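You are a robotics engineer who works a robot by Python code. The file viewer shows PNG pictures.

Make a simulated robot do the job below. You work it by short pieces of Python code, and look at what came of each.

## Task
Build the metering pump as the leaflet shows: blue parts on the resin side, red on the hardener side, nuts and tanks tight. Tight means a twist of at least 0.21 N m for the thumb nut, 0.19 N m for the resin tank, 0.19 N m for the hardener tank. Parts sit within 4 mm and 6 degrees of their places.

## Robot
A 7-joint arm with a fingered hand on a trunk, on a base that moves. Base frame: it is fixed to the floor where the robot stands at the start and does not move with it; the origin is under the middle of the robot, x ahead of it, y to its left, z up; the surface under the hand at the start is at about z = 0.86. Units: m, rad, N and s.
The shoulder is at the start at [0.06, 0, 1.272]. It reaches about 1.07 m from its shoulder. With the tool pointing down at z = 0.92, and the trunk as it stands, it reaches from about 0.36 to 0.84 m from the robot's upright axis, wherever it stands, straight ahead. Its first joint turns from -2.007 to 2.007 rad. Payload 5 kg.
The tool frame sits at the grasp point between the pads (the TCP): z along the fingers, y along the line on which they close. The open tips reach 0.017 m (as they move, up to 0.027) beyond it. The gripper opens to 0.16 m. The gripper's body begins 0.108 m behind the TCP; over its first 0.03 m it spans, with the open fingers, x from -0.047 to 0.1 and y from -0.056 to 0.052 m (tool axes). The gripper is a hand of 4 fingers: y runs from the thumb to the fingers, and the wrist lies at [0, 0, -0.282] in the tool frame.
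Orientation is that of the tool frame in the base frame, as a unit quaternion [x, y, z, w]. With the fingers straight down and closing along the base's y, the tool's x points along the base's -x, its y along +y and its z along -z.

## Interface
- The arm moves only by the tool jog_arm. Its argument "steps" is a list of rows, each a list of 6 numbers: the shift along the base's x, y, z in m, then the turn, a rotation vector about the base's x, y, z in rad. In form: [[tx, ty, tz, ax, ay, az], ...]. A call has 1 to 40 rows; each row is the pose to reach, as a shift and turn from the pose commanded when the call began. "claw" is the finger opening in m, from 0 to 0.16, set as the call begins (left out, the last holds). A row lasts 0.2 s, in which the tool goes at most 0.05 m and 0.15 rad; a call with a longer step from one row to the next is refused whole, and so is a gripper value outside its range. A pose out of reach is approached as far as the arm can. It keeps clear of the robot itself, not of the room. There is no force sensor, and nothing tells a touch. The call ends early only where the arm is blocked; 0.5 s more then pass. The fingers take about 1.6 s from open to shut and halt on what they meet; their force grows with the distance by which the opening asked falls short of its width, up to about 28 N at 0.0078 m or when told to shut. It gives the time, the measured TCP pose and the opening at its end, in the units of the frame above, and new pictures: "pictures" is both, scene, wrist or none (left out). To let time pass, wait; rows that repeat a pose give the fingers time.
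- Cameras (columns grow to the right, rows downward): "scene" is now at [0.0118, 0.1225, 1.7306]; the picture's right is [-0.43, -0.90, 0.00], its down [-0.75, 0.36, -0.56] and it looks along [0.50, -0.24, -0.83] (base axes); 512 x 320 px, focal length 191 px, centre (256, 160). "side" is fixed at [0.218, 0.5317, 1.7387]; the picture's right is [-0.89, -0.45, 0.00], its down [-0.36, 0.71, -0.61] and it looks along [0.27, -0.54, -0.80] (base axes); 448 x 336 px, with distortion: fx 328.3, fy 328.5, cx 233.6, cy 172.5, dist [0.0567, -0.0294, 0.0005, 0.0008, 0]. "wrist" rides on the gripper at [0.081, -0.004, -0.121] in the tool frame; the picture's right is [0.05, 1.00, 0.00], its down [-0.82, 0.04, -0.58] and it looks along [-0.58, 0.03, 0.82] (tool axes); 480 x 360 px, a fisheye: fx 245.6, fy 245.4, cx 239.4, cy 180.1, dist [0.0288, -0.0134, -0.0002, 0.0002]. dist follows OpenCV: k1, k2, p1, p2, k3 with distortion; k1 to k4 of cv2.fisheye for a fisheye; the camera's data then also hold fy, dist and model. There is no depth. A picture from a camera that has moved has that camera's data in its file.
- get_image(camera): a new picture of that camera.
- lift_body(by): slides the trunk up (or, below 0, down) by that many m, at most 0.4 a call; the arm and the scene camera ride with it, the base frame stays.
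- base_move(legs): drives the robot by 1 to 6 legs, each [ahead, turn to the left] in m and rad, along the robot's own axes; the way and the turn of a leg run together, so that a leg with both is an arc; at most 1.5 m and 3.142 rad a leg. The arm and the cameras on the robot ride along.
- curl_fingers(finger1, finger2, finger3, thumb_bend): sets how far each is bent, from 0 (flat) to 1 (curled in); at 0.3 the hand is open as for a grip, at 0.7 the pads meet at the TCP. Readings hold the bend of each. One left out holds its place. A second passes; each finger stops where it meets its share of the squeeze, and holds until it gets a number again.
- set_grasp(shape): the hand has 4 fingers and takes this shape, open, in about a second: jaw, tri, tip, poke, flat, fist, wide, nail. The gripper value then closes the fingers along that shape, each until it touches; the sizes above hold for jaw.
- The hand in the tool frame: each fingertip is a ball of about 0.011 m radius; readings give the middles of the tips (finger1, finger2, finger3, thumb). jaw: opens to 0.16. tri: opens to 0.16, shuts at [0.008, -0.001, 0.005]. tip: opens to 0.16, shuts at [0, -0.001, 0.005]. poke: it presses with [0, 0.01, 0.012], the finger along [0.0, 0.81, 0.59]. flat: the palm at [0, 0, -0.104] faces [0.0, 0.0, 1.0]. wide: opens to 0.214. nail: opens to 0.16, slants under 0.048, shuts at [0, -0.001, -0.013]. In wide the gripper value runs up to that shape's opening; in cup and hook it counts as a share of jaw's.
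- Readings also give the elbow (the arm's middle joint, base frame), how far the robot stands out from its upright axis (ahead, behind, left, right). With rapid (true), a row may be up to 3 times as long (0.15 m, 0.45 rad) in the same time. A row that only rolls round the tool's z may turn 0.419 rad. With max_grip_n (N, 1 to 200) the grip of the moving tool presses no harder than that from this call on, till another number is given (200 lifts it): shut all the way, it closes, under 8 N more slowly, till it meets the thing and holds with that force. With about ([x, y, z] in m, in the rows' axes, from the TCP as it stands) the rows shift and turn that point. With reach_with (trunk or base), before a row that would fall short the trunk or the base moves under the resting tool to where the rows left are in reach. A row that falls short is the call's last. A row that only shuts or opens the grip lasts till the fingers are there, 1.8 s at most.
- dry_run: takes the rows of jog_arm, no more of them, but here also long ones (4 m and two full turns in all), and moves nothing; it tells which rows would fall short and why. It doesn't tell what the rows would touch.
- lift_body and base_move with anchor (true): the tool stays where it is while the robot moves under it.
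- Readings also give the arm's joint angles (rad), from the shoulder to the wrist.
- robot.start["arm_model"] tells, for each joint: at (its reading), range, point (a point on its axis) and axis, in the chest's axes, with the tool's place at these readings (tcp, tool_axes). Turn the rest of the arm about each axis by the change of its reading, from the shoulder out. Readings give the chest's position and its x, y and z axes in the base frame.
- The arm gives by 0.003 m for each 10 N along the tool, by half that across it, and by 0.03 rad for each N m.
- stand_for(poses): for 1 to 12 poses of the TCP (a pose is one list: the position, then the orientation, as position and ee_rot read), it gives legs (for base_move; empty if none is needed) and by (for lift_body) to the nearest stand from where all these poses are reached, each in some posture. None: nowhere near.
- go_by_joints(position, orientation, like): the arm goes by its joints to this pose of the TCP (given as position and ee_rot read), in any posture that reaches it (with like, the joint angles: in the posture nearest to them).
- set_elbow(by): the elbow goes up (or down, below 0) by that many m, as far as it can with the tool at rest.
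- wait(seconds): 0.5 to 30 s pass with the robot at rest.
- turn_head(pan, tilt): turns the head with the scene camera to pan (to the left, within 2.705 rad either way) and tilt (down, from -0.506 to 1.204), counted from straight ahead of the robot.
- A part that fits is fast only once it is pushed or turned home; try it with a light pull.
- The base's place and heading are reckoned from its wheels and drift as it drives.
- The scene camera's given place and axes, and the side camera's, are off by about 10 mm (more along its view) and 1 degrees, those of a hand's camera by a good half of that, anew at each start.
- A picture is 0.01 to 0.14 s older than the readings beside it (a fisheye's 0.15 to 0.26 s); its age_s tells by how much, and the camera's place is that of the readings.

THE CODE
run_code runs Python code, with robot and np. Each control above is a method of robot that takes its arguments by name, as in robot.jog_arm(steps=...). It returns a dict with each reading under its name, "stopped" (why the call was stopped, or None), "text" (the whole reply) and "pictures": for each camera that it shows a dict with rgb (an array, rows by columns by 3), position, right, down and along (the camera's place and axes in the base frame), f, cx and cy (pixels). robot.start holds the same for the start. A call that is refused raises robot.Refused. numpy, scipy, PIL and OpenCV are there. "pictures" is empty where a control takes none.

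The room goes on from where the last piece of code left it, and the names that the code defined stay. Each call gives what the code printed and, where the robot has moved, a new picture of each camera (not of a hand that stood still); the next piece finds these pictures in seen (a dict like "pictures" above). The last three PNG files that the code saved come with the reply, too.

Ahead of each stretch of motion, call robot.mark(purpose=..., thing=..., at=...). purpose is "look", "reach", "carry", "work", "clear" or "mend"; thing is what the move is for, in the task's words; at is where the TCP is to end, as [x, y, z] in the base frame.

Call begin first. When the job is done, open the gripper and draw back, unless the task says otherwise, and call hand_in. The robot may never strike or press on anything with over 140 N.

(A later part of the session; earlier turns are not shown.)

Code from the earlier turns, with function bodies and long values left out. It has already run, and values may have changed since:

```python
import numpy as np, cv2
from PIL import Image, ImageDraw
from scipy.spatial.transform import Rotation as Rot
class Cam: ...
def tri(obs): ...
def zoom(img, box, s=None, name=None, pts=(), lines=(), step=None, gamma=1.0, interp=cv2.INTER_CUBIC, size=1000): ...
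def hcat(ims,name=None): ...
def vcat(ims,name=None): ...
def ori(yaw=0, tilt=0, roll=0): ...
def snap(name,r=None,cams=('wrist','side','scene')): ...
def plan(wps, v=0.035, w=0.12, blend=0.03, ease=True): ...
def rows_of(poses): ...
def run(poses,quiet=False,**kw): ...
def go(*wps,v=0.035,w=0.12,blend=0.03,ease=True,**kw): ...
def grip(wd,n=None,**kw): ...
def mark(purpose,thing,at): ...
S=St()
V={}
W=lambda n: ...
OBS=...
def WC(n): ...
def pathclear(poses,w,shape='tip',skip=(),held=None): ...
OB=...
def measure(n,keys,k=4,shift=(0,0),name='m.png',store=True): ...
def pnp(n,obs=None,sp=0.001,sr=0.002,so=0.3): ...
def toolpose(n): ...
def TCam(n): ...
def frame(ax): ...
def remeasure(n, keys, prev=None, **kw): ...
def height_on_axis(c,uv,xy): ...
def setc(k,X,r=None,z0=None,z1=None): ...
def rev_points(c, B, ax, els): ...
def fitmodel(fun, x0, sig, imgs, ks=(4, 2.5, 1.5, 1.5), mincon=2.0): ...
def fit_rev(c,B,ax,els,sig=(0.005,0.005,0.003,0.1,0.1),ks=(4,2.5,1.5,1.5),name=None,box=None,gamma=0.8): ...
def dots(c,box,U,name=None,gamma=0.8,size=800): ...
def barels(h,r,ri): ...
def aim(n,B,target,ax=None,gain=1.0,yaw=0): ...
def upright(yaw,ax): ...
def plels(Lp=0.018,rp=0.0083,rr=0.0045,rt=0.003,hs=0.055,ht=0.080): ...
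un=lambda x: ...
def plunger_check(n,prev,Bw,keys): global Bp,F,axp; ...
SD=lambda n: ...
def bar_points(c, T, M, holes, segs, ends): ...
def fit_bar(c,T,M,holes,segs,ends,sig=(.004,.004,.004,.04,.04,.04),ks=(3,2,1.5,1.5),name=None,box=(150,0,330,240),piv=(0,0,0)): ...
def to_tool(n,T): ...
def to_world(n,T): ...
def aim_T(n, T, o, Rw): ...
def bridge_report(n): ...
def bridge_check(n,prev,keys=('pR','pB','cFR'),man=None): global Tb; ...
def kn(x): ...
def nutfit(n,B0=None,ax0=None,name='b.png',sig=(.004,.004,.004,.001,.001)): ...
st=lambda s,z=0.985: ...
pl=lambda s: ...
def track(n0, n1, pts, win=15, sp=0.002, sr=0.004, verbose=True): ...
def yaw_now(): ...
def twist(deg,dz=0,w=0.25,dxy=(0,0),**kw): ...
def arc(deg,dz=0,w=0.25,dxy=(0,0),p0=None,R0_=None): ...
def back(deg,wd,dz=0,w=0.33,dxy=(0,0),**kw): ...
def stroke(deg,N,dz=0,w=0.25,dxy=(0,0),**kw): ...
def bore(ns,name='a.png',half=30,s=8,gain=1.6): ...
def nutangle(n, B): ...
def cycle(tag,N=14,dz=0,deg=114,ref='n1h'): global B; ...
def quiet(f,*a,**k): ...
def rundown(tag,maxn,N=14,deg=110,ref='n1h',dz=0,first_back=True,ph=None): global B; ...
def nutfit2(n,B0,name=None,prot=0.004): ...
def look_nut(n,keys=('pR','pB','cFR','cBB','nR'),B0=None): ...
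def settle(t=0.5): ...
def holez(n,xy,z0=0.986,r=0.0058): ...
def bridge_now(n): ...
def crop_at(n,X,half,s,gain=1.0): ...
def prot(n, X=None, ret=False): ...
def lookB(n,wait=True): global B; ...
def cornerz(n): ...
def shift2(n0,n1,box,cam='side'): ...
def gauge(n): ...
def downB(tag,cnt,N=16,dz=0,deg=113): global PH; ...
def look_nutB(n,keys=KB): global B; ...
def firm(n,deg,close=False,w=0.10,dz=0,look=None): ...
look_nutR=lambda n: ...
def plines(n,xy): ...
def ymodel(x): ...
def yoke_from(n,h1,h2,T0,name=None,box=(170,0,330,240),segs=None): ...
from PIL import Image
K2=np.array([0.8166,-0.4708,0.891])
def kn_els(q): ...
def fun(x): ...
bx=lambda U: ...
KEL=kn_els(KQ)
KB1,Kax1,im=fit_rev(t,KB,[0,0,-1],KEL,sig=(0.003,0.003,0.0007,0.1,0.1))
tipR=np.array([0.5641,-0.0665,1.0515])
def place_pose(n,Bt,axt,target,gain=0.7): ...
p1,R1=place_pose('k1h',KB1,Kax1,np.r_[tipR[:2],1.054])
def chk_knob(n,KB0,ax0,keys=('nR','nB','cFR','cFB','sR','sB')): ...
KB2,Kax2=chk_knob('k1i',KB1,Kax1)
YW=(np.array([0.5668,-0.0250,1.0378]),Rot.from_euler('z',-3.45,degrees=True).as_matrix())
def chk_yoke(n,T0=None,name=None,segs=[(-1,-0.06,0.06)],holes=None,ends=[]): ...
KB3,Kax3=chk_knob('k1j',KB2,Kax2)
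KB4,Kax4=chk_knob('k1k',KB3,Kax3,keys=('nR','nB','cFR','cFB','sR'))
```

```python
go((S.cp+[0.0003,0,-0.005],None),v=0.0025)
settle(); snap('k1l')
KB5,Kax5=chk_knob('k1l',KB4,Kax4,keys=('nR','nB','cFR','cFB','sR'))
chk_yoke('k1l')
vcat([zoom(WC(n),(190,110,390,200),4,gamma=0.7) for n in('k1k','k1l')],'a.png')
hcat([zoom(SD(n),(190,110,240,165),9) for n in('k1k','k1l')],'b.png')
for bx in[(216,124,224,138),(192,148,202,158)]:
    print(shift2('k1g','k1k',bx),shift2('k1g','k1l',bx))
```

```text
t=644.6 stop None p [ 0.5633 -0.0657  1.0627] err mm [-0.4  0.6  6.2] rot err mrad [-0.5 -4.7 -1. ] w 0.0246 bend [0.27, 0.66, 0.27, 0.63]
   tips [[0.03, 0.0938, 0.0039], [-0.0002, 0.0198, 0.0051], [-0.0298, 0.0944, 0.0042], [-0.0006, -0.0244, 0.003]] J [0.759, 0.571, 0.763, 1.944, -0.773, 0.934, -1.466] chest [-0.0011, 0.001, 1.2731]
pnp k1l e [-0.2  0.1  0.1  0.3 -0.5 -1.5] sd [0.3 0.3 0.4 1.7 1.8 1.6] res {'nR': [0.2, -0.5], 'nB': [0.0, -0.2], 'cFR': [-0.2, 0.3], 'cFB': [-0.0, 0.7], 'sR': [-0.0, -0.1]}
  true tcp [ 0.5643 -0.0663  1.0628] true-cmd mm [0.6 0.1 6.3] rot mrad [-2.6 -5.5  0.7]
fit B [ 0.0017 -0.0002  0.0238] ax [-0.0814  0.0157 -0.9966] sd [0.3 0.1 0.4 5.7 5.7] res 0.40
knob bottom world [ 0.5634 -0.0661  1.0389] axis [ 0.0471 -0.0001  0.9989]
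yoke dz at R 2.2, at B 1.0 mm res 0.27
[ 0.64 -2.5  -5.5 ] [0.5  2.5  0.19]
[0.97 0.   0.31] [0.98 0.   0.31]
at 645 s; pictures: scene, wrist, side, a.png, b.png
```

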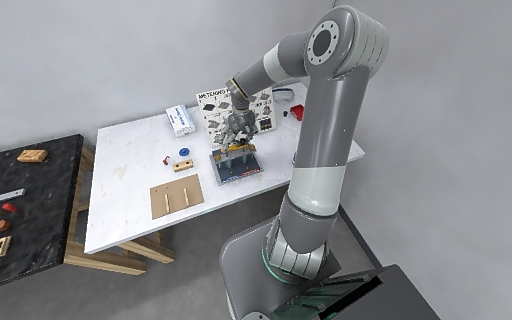

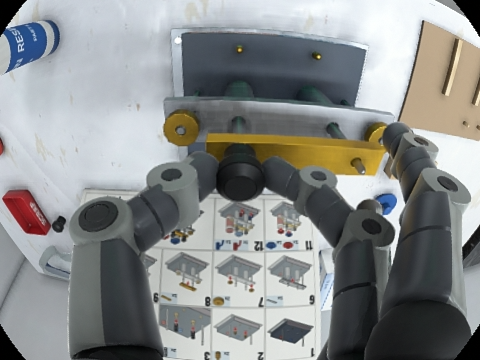

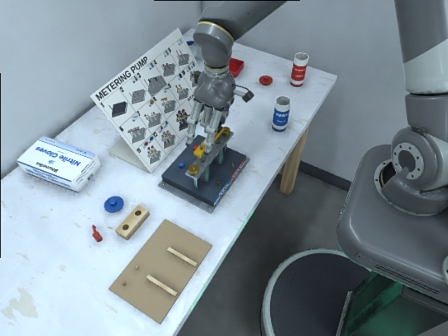

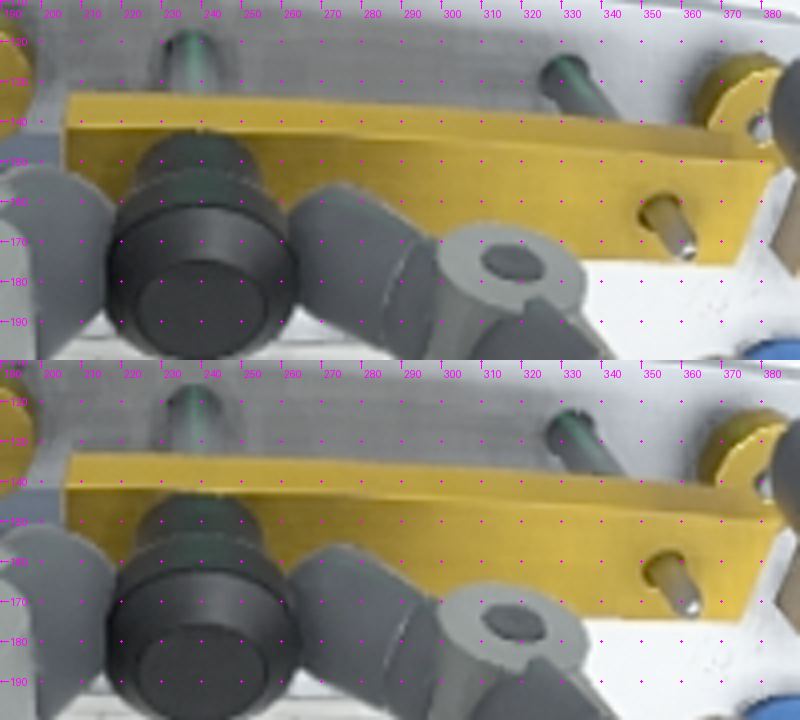

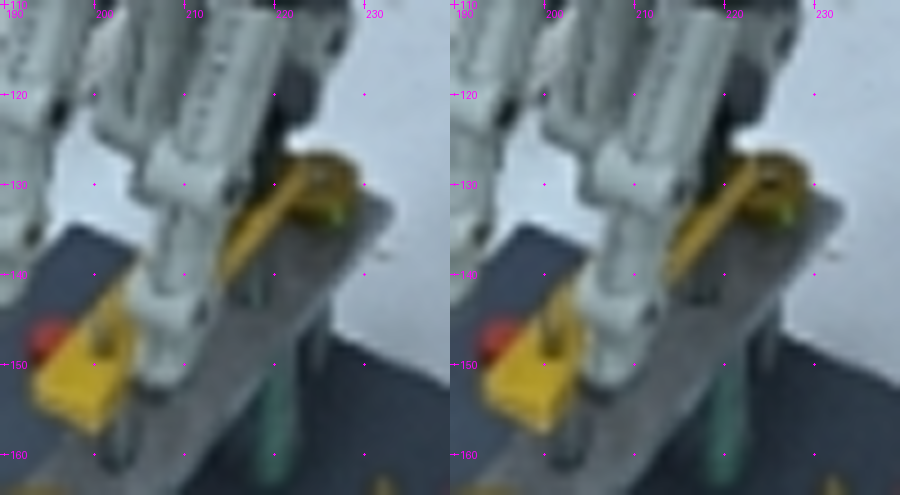

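```python
go(([S.cp[0],S.cp[1],1.0668],None),v=0.005)
settle(); snap('k1m')
KB6,Kax6=chk_knob('k1m',KB4,Kax4,keys=('nR','nB','cFR','cFB','sR'))
chk_yoke('k1m')
vcat([zoom(WC(n),(190,110,390,200),4,gamma=0.7) for n in('k1l','k1m')],'a.png')
hcat([zoom(SD(n),(190,110,240,165),9) for n in('k1l','k1m')],'b.png')
```

```text
t=646.2 stop None p [ 0.5634 -0.0646  1.067 ] err mm [-0.3  1.7  0.2] rot err mrad [-0.3  1.3 -1. ] w 0.0244 bend [0.27, 0.66, 0.27, 0.63]
   tips [[0.03, 0.0938, 0.0039], [0.0, 0.0199, 0.0065], [-0.0298, 0.0944, 0.0042], [-0.0006, -0.0244, 0.003]] J [0.764, 0.564, 0.77, 1.946, -0.764, 0.942, -1.478] chest [-0.0004, 0.0003, 1.273]
pnp k1m e [ 0.9  0.5 -0.7 -0.2 -1.2 -0.9] sd [0.3 0.3 0.5 1.7 1.9 1.5] res {'nR': [0.1, -0.5], 'nB': [-0.1, -0.2], 'cFR': [-0.2, 0.4], 'cFB': [-0.0, 0.7], 'sR': [0.1, -0.1]}
  true tcp [ 0.5631 -0.0659  1.0659] true-cmd mm [-0.6  0.4 -0.9] rot mrad [-1.4 -0.7  1.1]
fit B [ 0.0017 -0.0005  0.0238] ax [-0.0391  0.0201 -0.999 ] sd [0.2 0.1 0.4 8.7 5.5] res 0.48
knob bottom world [ 0.5621 -0.066   1.042 ] axis [0.0099 0.0057 0.9999]
yoke dz at R 2.7, at B 0.8 mm res 0.24
at 647 s; pictures: scene, wrist, side, a.png, b.png
```

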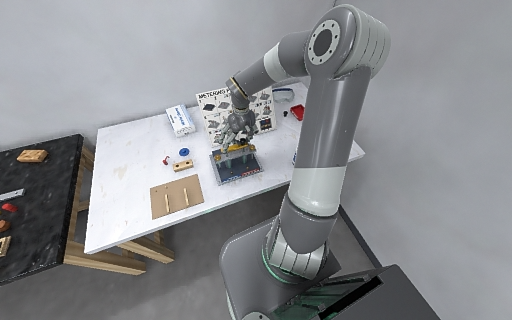

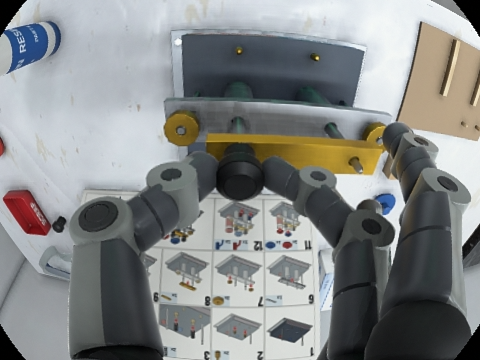

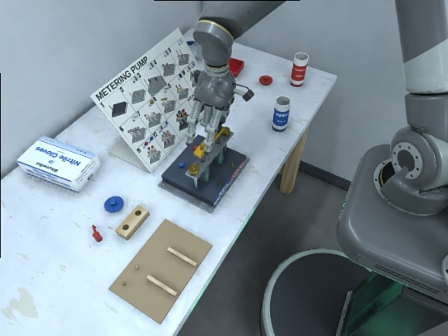

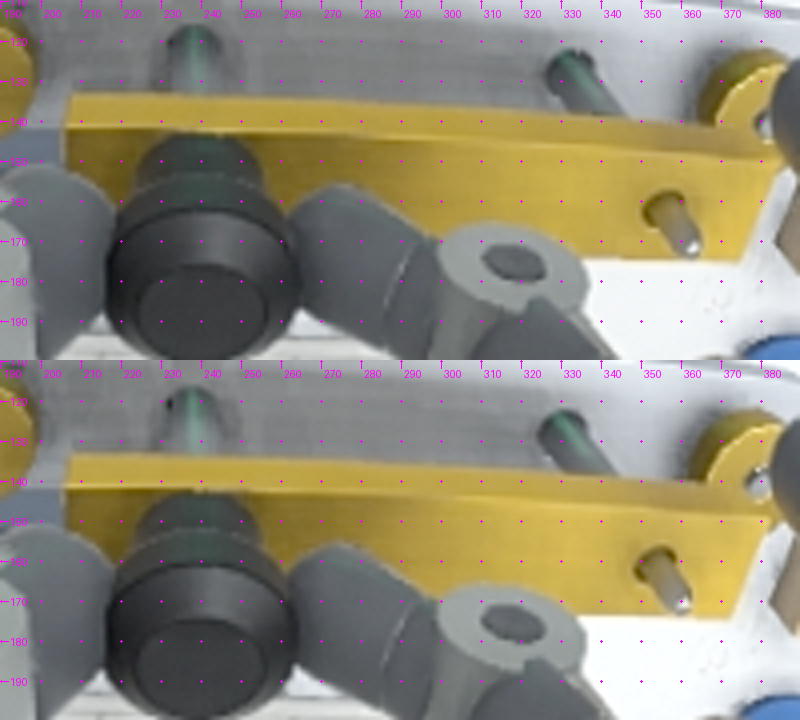

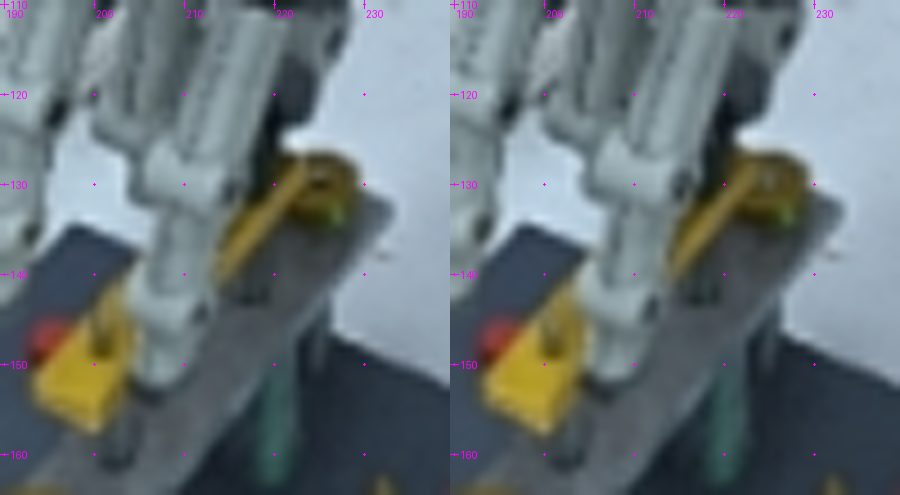

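```python
go(([S.cp[0]+0.0005,S.cp[1],1.0625],None),v=0.005)
mark('clear','knob',S.cp+[0,0,0.045])
grip(0.05)
go((S.cp+[0,0,0.045],None),v=0.025)
settle(); snap('k1r')
OB['knobR']=('c',0.5641,-0.0665,0.0144,1.037,1.070)
Image.fromarray(W('k1r').rgb).resize((960,720),Image.LANCZOS).save('a.png')
zoom(SD('k1r'),(0,20,260,260),4,'b.png',step=20)
zoom(V['k1r']['pics']['scene']['rgb'],(0,60,380,280),3,'c.png',step=20)
```

```text
t=647.1 stop None p [ 0.5622 -0.0653  1.0624] err mm [-2.   1.  -0.1] rot err mrad [-0.3 -0.7 -1. ] w 0.0244 bend [0.27, 0.66, 0.27, 0.63]
   tips [[0.03, 0.0938, 0.0039], [0.0002, 0.0205, 0.0055], [-0.0298, 0.0944, 0.0042], [-0.0006, -0.0244, 0.003]] J [0.761, 0.569, 0.764, 1.944, -0.768, 0.939, -1.473] chest [-0.0008, 0.0003, 1.2733]
t=648.6 stop None p [ 0.5636 -0.0655  1.0622] err mm [-0.6  0.8 -0.3] rot err mrad [-0.3 -0.7 -1. ] w 0.0512 bend [0.03, 0.58, 0.01, 0.57]
   tips [[0.031, 0.1218, -0.0117], [0.0, 0.0357, 0.0057], [-0.0297, 0.1252, -0.015], [-0.0001, -0.038, 0.0047]] J [0.759, 0.572, 0.763, 1.946, -0.77, 0.935, -1.471] chest [-0.0004, 0.0003, 1.2732]
t=649.9 stop None p [ 0.5628 -0.0655  1.1064] err mm [-1.4  0.8 -1.1] rot err mrad [-0.3 -0.7 -1. ] w 0.0512 bend [0.07, 0.58, 0.02, 0.57]
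   tips [[0.0299, 0.1174, -0.0079], [0.0, 0.0357, 0.0057], [-0.0299, 0.1235, -0.0134], [-0.0001, -0.038, 0.0047]] J [0.801, 0.497, 0.812, 1.92, -0.719, 1.031, -1.559] chest [-0.0005, 0.0003, 1.2731]
at 650 s; pictures: scene, wrist, side, a.png, b.png, c.png
```

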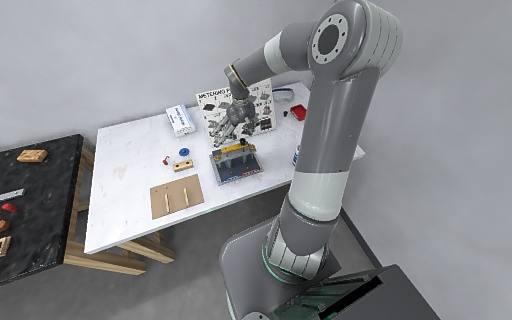

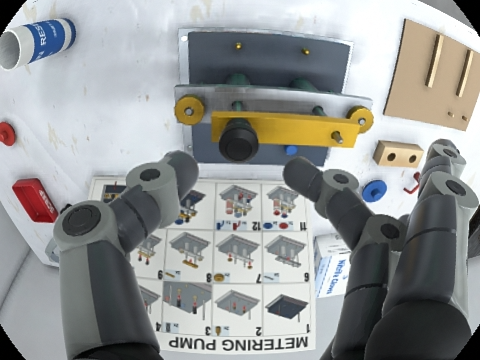

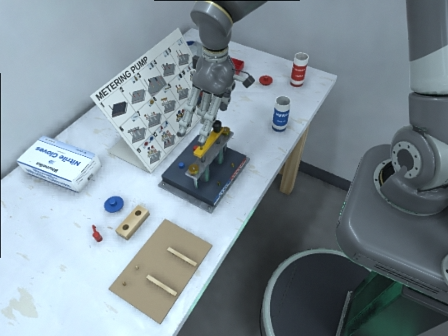

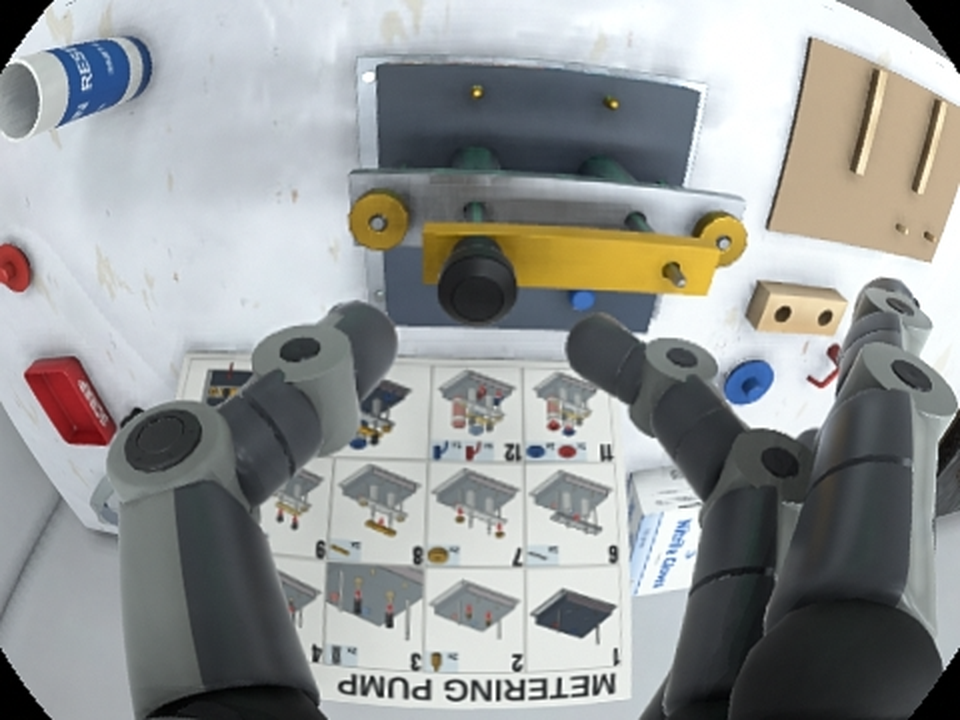

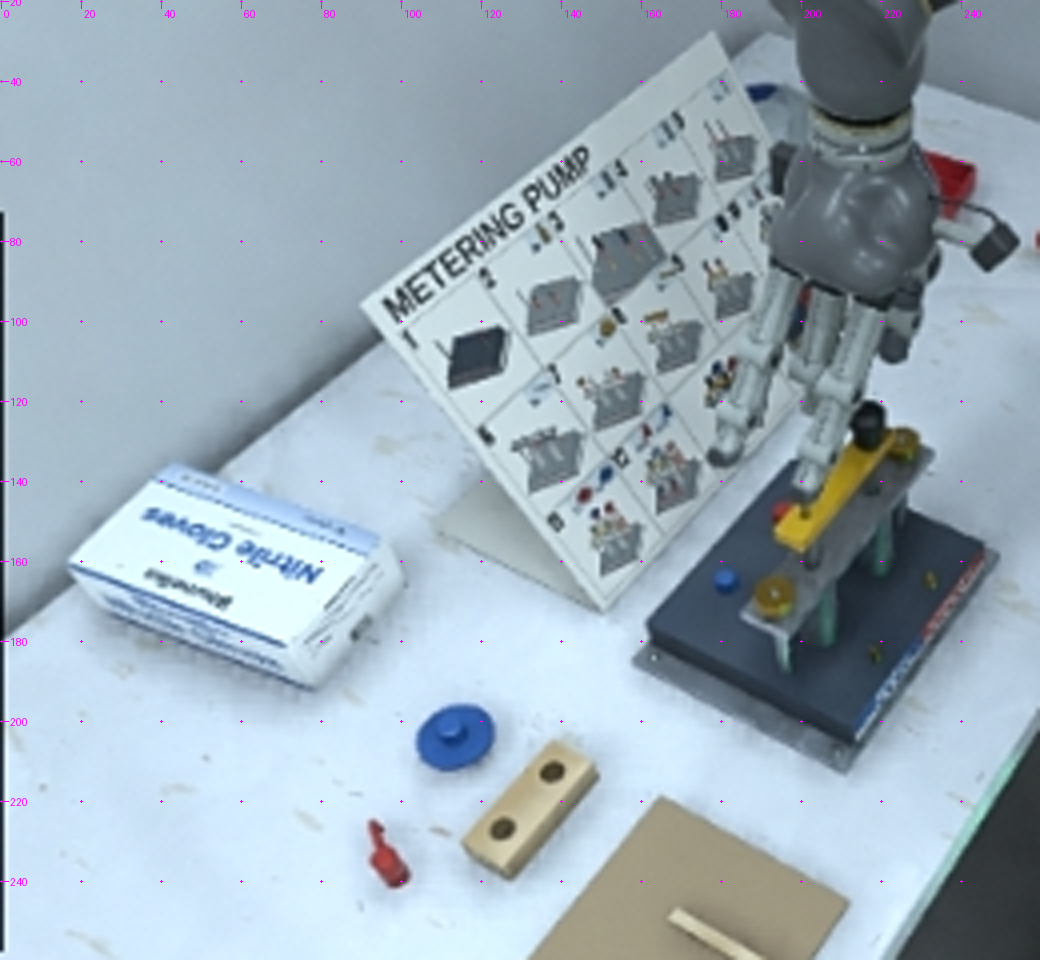

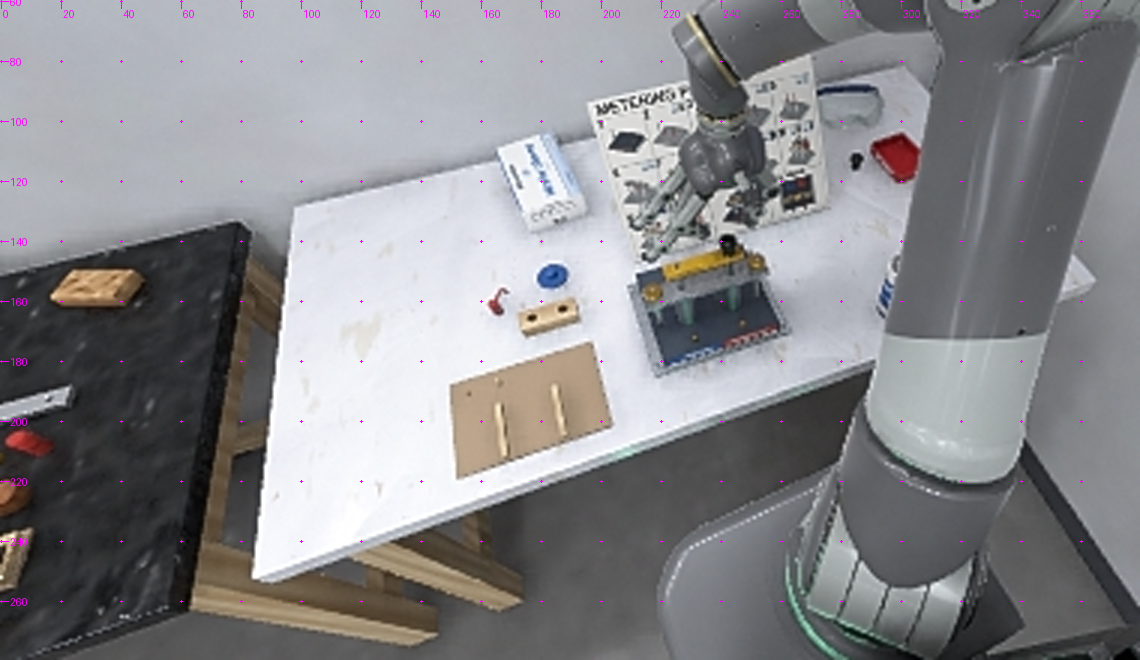

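```python
from scipy import ndimage as ndi
def bluemask(im):
    f=im.astype(float); r,g,b=f[...,0],f[...,1],f[...,2]
    return (b>1.7*r+8)&(b>1.25*g)&(b>45)
def leaf_hit(o,d):
    _,c0,R,h=OB['leaflet']; n=R[:,0]; tt=((c0-o)@n)/(d@n); X=o+d*tt; q=(X-c0)@R
    return tt>0 and abs(q[1])<h[1]+0.01 and abs(q[2])<h[2]+0.01
known={'lid':((0.7808,0.2125,0.87),0.045),'tank':((0.4555,-0.34,0.92),0.075),'port':((0.659,0.012,0.905),0.03),'label':((0.495,0.03,0.885),0.06),'gloves':((1.0,0.2,0.9),0.16)}
hits=[]
for n in V:
    if 'wrist' not in V[n]['pics']: continue
    try: c=WC(n)
    except Exception: continue
    m=bluemask(c.rgb); lab,k=ndi.label(m)
    for i,s in enumerate(ndi.find_objects(lab)):
        mm=lab[s]==i+1
        if mm.sum()<8: continue
        v,u=ndi.center_of_mass(mm); u+=s[1].start; v+=s[0].start; d=c.ray((u,v))
        if leaf_hit(c.pos,d): continue
        if any(np.linalg.norm(np.cross(np.array(X)-c.pos,d))<r for X,r in known.values()): continue
        X=c.atz((u,v),0.875) if d[2]<0 else d*np.nan
        hits.append((n,int(u),int(v),int(mm.sum()),np.round(X[:2],2)))
print(len(hits))
from collections import Counter
print(Counter((round(h[4][0]/0.05)*0.05,round(h[4][1]/0.05)*0.05) for h in hits if np.isfinite(h[4][0])).most_common(30))
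print([h for h in hits if not np.isfinite(h[4][0])][:20])
```

```text
41
[((1.05, -0.6000000000000001), 11), ((1.0, -0.65), 10), ((1.0, -0.6000000000000001), 7), ((1.05, -0.65), 7), ((1.05, -0.55), 3), ((1.05, -0.5), 1), ((0.9500000000000001, -0.35000000000000003), 1), ((1.05, -0.7000000000000001), 1)]
[]
at 650 s; pictures: none, as the robot has not moved
```

```python
odd=[h for h in hits if h[4][1]>-0.53]; print(odd)
ims=[]
for h in odd:
    im=zoom(WC(h[0]),(h[1]-40,h[2]-40,h[1]+40,h[2]+40),6,pts=[h[1:3]],step=0); ims.append(im)
hcat(ims,'a.png')
print(S.r['stands out'],S.r['robot x, y, heading'],S.r['trunk travel left (down, up)'])
st=V['start']['pics']
Image.fromarray(st['scene']['rgb']).resize((1280,800),Image.LANCZOS).save('b.png')
Image.fromarray(st['side']['rgb']).resize((1120,840),Image.LANCZOS).save('c.png')
```

```text
[('b1c', 462, 257, 56, array([ 1.07, -0.51])), ('n2g', 476, 278, 9, array([ 0.95, -0.35]))]
[0.613, 0.302, 0.345, 0.345] [-0.0009, -0.0004, 0.0] [-0.881, 0.109]
at 650 s; pictures: a.png, b.png, c.png
```

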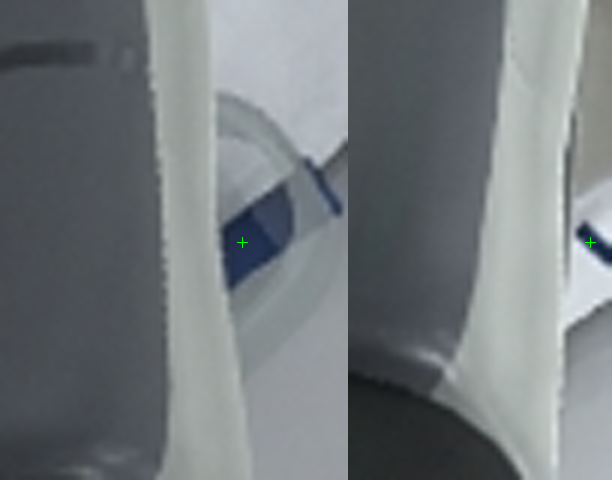

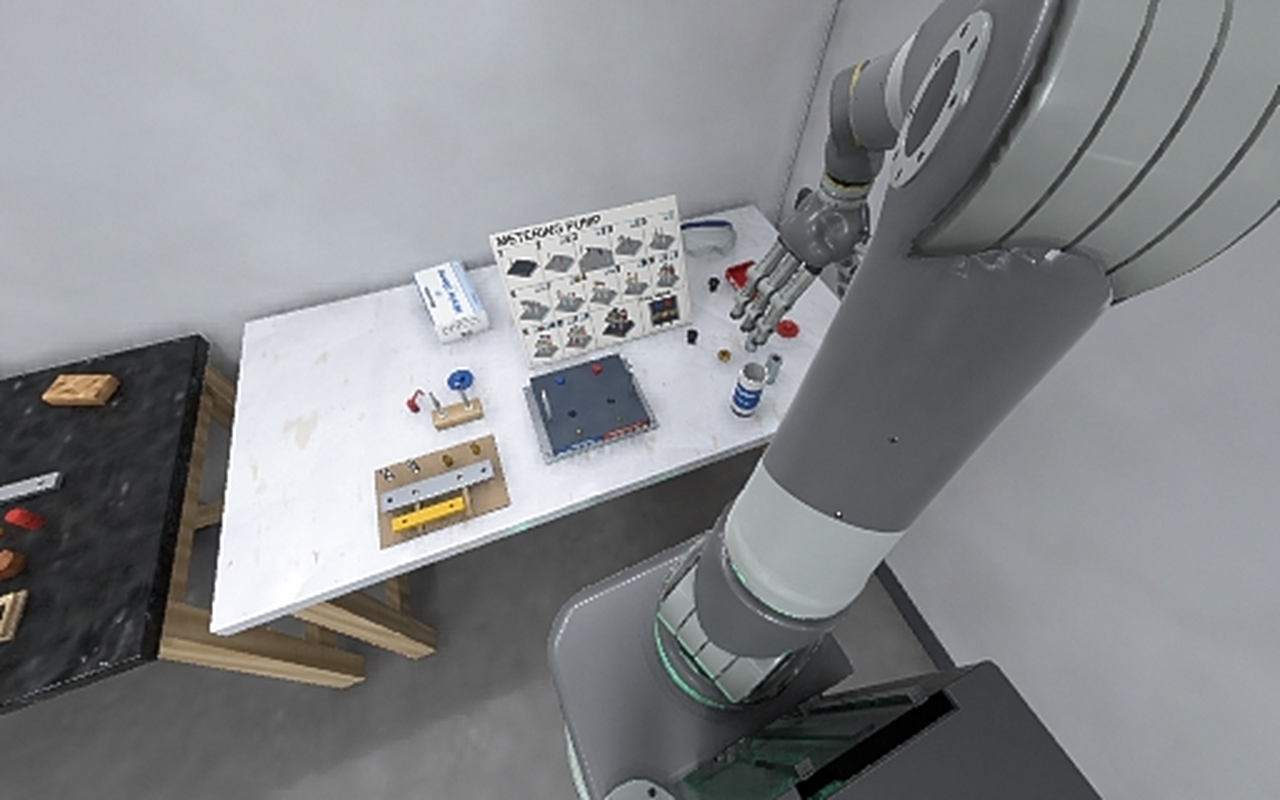

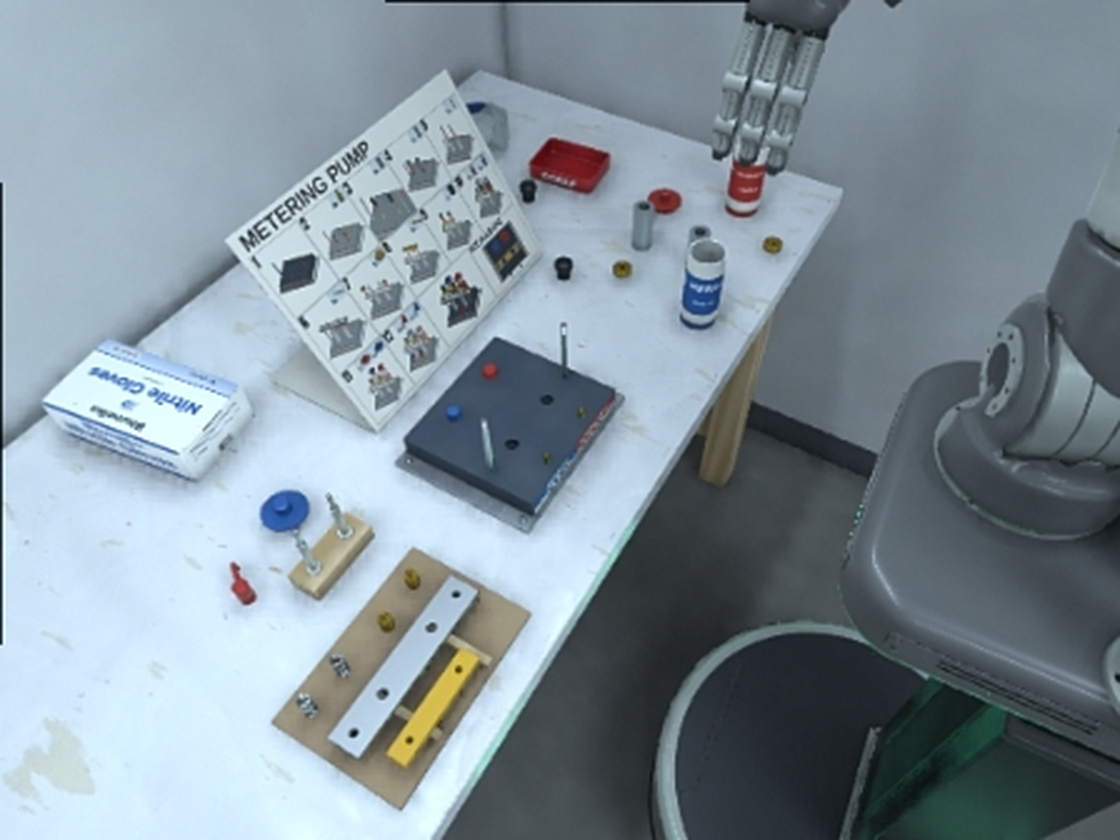

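```python
c=WC('n2g'); print(c.pos, c.ray((476,278)))
Image.fromarray(c.rgb).resize((960,720),Image.LANCZOS).save('a.png')
ims=[]
X=np.array([0.93,-0.33,0.885])
for n in V:
    if 'wrist' not in V[n]['pics']: continue
    try: c=WC(n)
    except Exception: continue
    u=c.proj(X); d=X-c.pos; d/=np.linalg.norm(d)
    if 0<u[0]<485 and 0<u[1]<365 and not leaf_hit(c.pos,d):
        im=zoom(c,(u[0]-45,u[1]-45,u[0]+45,u[1]+45),3,pts=[u],step=0); ImageDraw.Draw(im).text((3,3),n,fill=(255,0,0)); ims.append(im.crop((0,0,270,270)))
print(len(ims))
vcat([hcat(ims[i:i+5]) for i in range(0,len(ims),5)],'b.png')
```

```text
[ 0.3439 -0.479   1.0266] [ 0.9516  0.1935 -0.2386]
3
at 650 s; pictures: a.png, b.png
```

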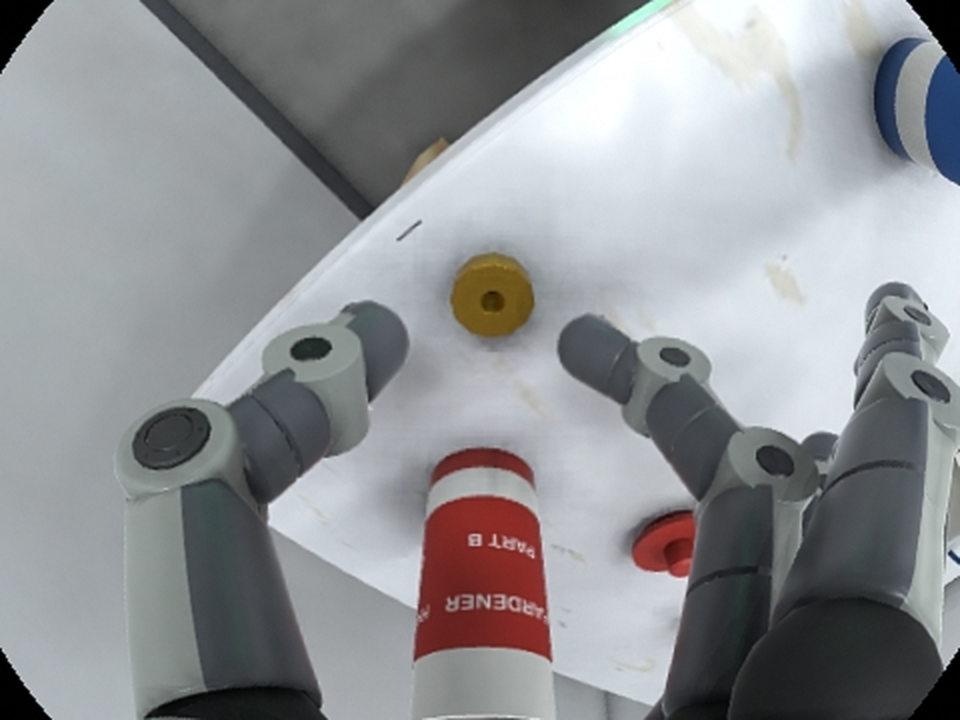

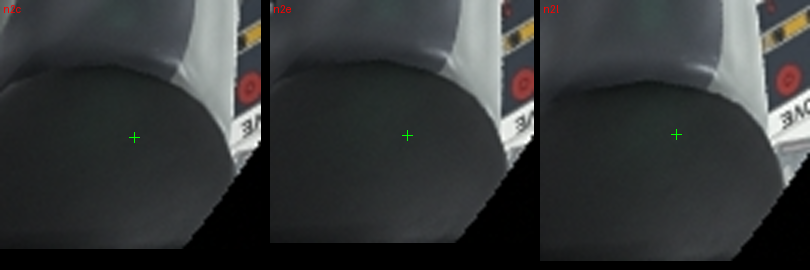

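```python
pc=V['k1r']['pics']; cs=Cam(pc['scene']); cd=Cam(pc['side'])
hcat([zoom(cd,(250,100,448,336),4,gamma=0.7,step=20),zoom(WC('n2g'),(440,240,480,310),10,step=10)],'a.png')
zoom(cs,(170,120,512,320),3,'b.png',gamma=0.7,step=20)
Image.fromarray(W('y0').rgb).resize((960,720),Image.LANCZOS).save('c.png')
print(cs.pos,cd.pos)
print(robot.start['arm_model'])
```

```text
[0.0119 0.1225 1.7309] [0.218  0.5317 1.7387]
{'at': [1.27217, 0.19356, 0.56531, 1.87675, -0.47962, 1.30062, -2.59688], 'range': [[-1.95477, 1.95477], [-0.31416, 2.70526], [-2.56563, 2.56563], [0.03491, 2.56563], [-2.86234, 2.86234], [-2.86234, 2.86234], [-3.00197, 3.00197]], 'point': [[0.06, 0.0, -0.0999], [0.06, 0.0, 0.0001], [0.0665, -0.0213, 0.114], [0.1117, -0.0962, 0.3733], [0.2114, -0.1798, 0.3517], [0.3995, -0.3267, 0.2313], [0.3995, -0.3267, 0.1613]], 'axis': [[0.0, 0.0, -1.0], [0.9558, 0.2941, 0.0], [0.0566, -0.1839, 0.9813], [0.6524, 0.7508, 0.1031], [0.7036, -0.5496, -0.4504], [0.7407, 0.4483, -0.5004], [-0.0003, -0.0002, -1.0]], 'slides': [False, False, False, False, False, False, False], 'tcp': [0.3994, -0.3268, -0.0504], 'tool_axes': [[-1.0, 0.0004, 0.0003], [0.0004, 1.0, -0.0002], [-0.0003, -0.0002, -1.0]]}
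at 650 s; pictures: a.png, b.png, c.png
```

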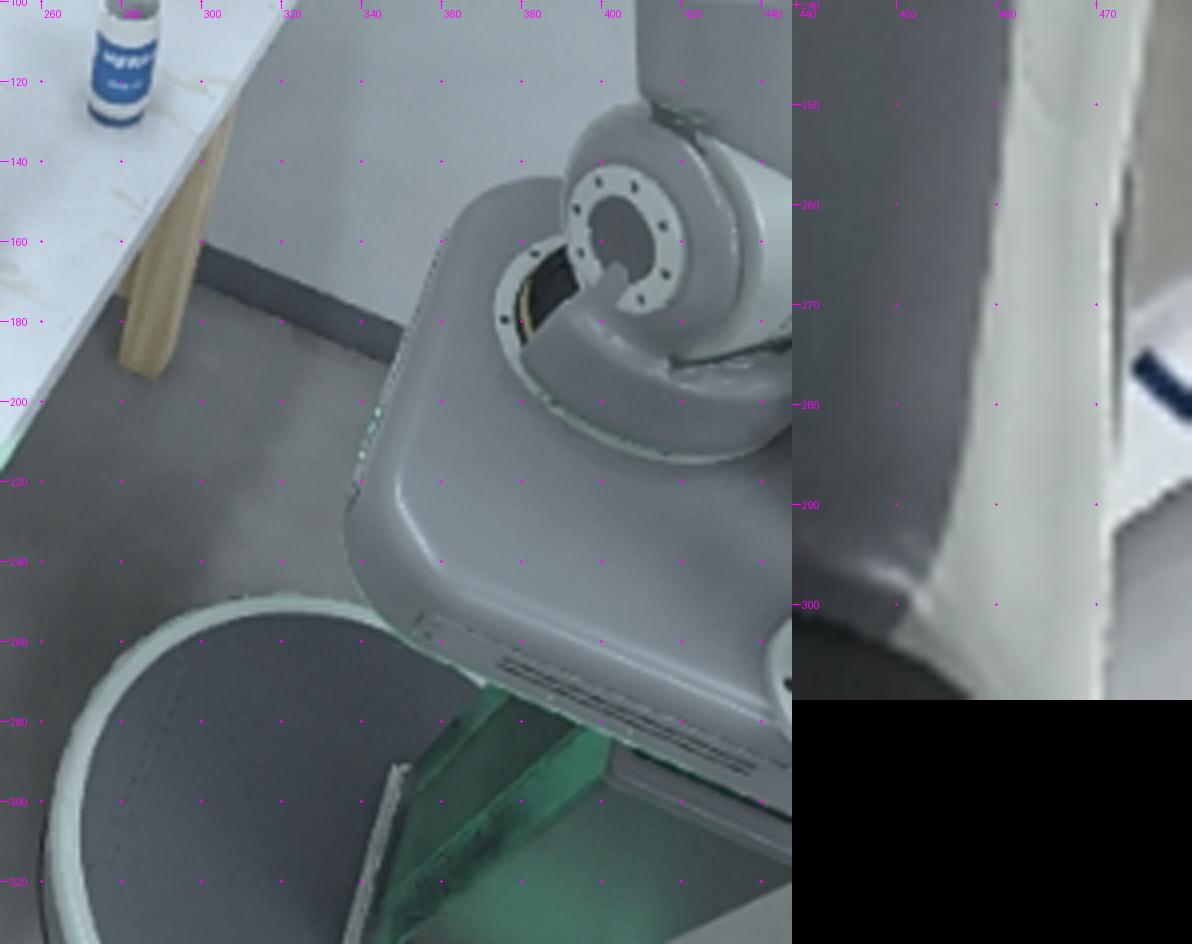

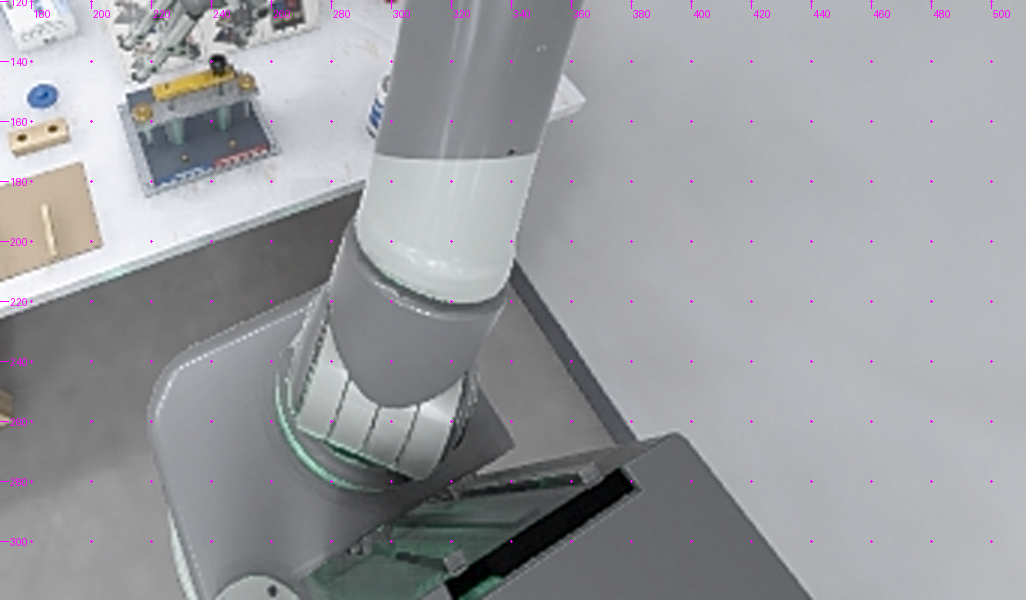

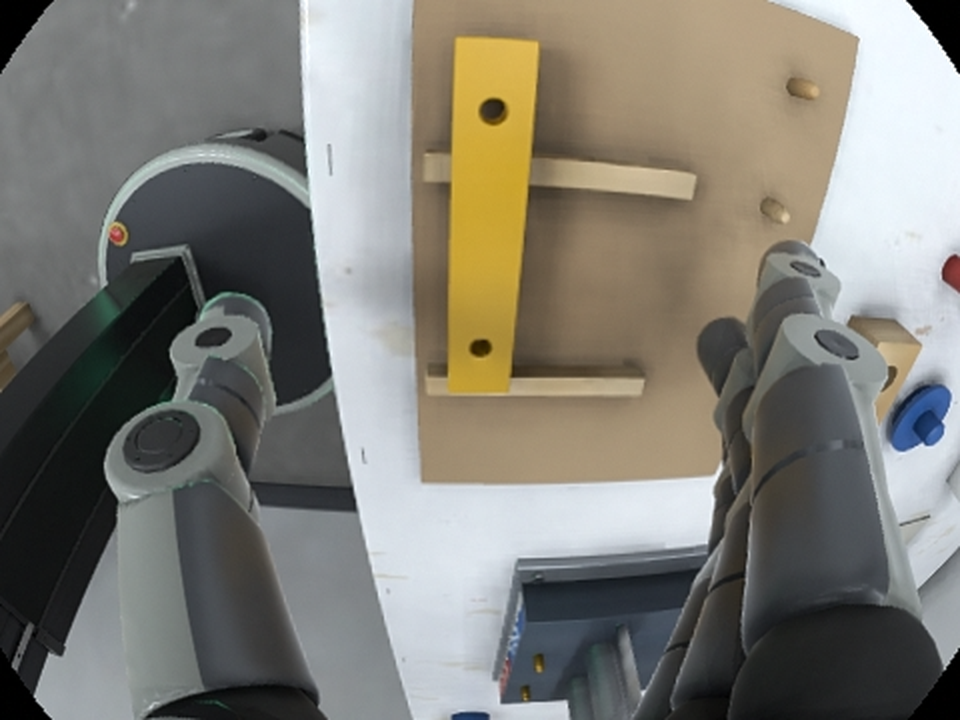

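```python
print('chest top corner',tri([(cd,(350,226)),(cs,(224,246))]))
for z in(1.17,1.1,1.05): print(z,cd.atz([(336,230),(362,157),(385,144),(400,285)],z)[:,:2].round(3).tolist())
for z in(0.2,0.3,0.35): print('base',z,cd.atz([(262,300),(280,262),(320,248)],z)[:,:2].round(3).tolist())
print('leg foot',cd.atz([(285,193)],0),'wall foot',cd.atz([(301,172),(345,190)],0))
print('table edge',cd.atz([(250,210),(310,121),(336,76)],0.86), cs.atz([(86,251),(364,152),(302,82),(98,129)],0.86))
c=WC('n2g')
for z in(0.87,0.88,0.89,0.9): print(z,c.atz([(474.5,276),(479.5,280.5)],z).round(3).tolist())
print('foot corner',c.atz([(474,269),(479,266)],0.862))
print('foot left',cd.atz([(107,152),(151,172)],0.862))
```

```text
chest top corner (array([0.1493, 0.1562, 1.1593]), [[2.1, 2.7], [0.1, -4.9]])
1.17 [[0.177, 0.18], [0.177, -0.024], [0.14, -0.086], [0.052, 0.232]]
1.1 [[0.172, 0.136], [0.172, -0.092], [0.13, -0.162], [0.032, 0.195]]
1.05 [[0.168, 0.105], [0.168, -0.141], [0.123, -0.217], [0.017, 0.169]]
base 0.2 [[0.306, 0.073], [0.3, -0.129], [0.15, -0.287]]
base 0.3 [[0.301, 0.103], [0.294, -0.086], [0.154, -0.234]]
base 0.35 [[0.298, 0.118], [0.292, -0.065], [0.156, -0.207]]
leg foot [[ 0.4514 -0.6522  0.    ]] wall foot [[ 0.4182 -0.8569  0.    ]
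 [ 0.1212 -0.8458  0.    ]]
table edge [[ 0.4092  0.0412  0.86  ]
 [ 0.3722 -0.4167  0.86  ]
 [ 0.3635 -0.7276  0.86  ]] [[ 0.4313  0.7064  0.86  ]
 [ 0.3277 -0.7029  0.86  ]
 [ 1.0331 -0.7474  0.86  ]
 [ 1.1655  0.653   0.86  ]]
0.87 [[0.944, -0.358, 0.87], [1.013, -0.338, 0.87]]
0.88 [[0.905, -0.365, 0.88], [0.97, -0.347, 0.88]]
0.89 [[0.867, -0.373, 0.89], [0.928, -0.356, 0.89]]
0.9 [[0.829, -0.381, 0.9], [0.885, -0.365, 0.9]]
foot corner [[ 0.9201 -0.3557  0.862 ]
 [ 0.9252 -0.3414  0.862 ]]
foot left [[0.9557 0.0549 0.862 ]
 [0.7676 0.0585 0.862 ]]
at 650 s; pictures: none, as the robot has not moved
```

```python
pa=np.array([0.655,-0.475,1.0]); Ra=ori(28,0,0)
wps=[(np.array([0.58,-0.17,1.115]),ori(4)),(pa,Ra)]
poses=plan(wps,v=0.04,w=0.12,blend=0.05); print(pathclear(poses,0.052,'tip'))
r=robot.dry_run(steps=rows_of(poses)); print(r['text'])
if 'every row is in reach' in r['text']:
    mark('reach','knob',K2+[0,0,-0.005])
    run(poses); settle(); snap('k2a')
    Image.fromarray(W('k2a').rgb).resize((1200,900),Image.LANCZOS).save('a.png')
```

```text
knobR/f2_tip@0 24 plRt/f2_tip@1 43 yoke/f2_tip@0 56 plBt/f1_tip@1 63 plR/f2_tip@1 70 of 13 rows
every row is in reach
fingertips at the last pose, as now bent (base frame): [[0.572, -0.382, 1.01], [0.638, -0.444, 0.993], [0.623, -0.352, 1.012], [0.672, -0.508, 0.995]]
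t=653.5 stop None p [ 0.653  -0.4737  0.9987] err mm [-2.   1.3 -1.3] rot err mrad [-1.   3.9 -1.6] w 0.0512 bend [0.02, 0.58, 0.02, 0.57]
   tips [[0.0304, 0.1255, -0.0147], [0.0, 0.0357, 0.0057], [-0.0299, 0.1235, -0.0134], [-0.0001, -0.038, 0.0047]] J [0.86, 1.264, 0.578, 0.695, -1.025, 1.536, -2.993] chest [0.0001, -0.0002, 1.2722]
at 654 s; pictures: scene, wrist, side, a.png
```

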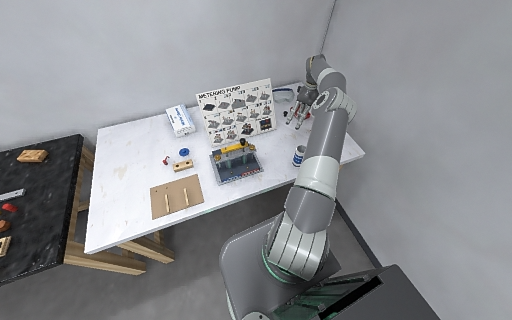

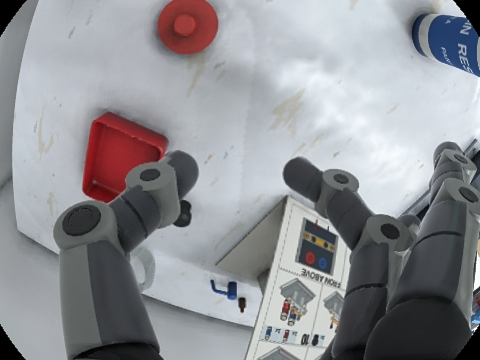

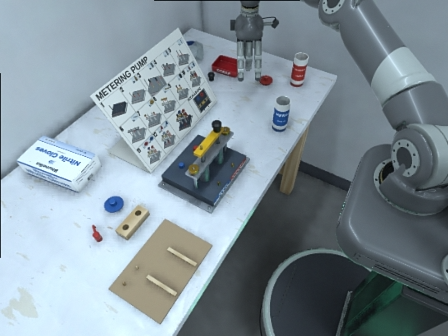

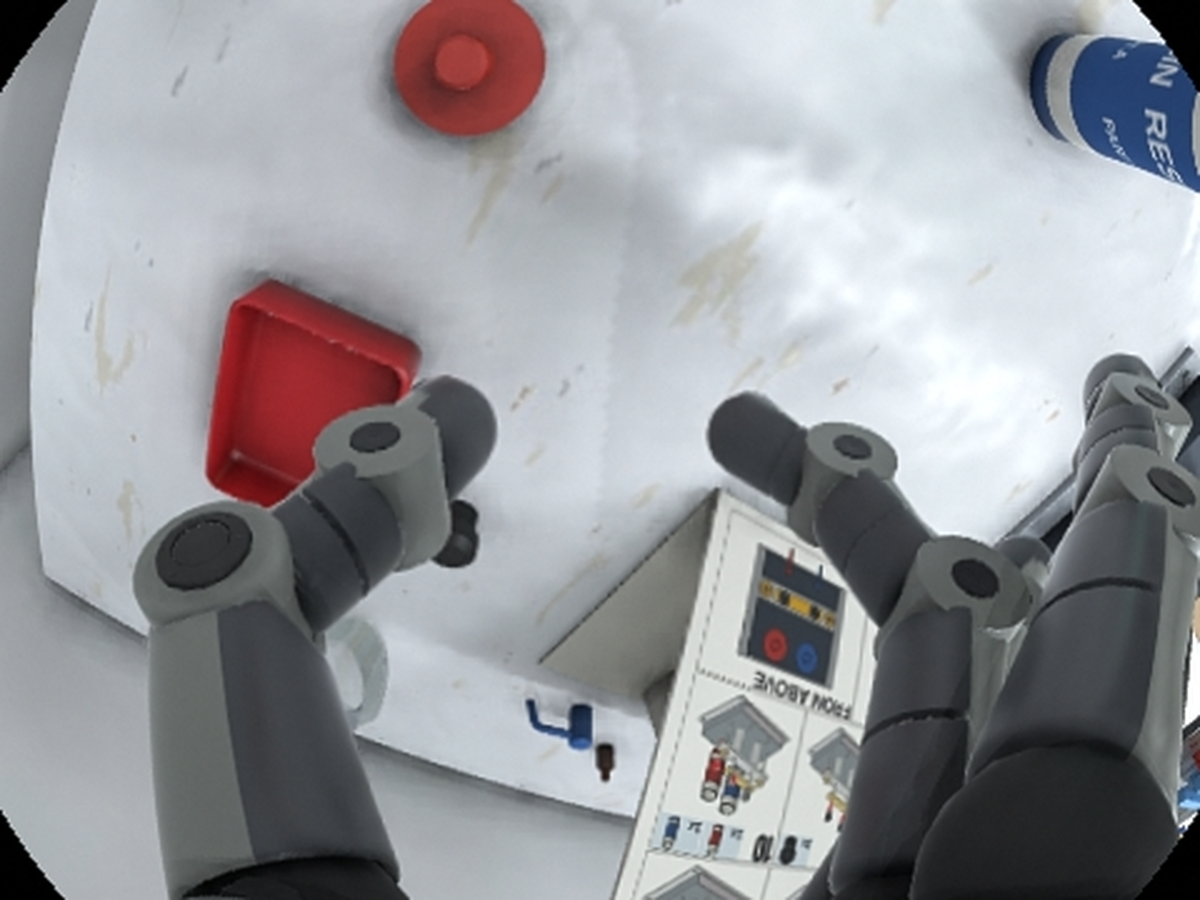

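```python
c=WC('k2a')
zoom(c,(200,255,275,330),13,'a.png',gamma=0.7)
print('spout base near edge',c.atz((232.5,281.5),0.8595),'brown',c.atz((242,297.5),0.8595),'foot corner',c.atz((215.5,264.5),0.862),'leaf corner',c.atz((288,195),0.86))
print('back edge',c.atz([(143,294),(200,314),(253,326)],0.8595))
c2=WC('n2g')
print('tube end',tri([(c,(212,281)),(c2,(474.3,275.5))]))
zoom(c,(70,95,210,240),6,'b.png',gamma=0.7)
```

```text
spout base near edge [ 0.9528 -0.3149  0.8595] brown [ 1.0015 -0.2647  0.8595] foot corner [ 0.9147 -0.37    0.862 ] leaf corner [ 0.728  -0.3558  0.86  ]
back edge [[ 1.1238 -0.4531  0.8595]
 [ 1.136  -0.3045  0.8595]
 [ 1.1356 -0.1505  0.8595]]
tube end (array([ 0.9664, -0.3523,  0.8632]), [[-0.2, -0.2], [0.3, -0.0]])
at 654 s; pictures: a.png, b.png
```

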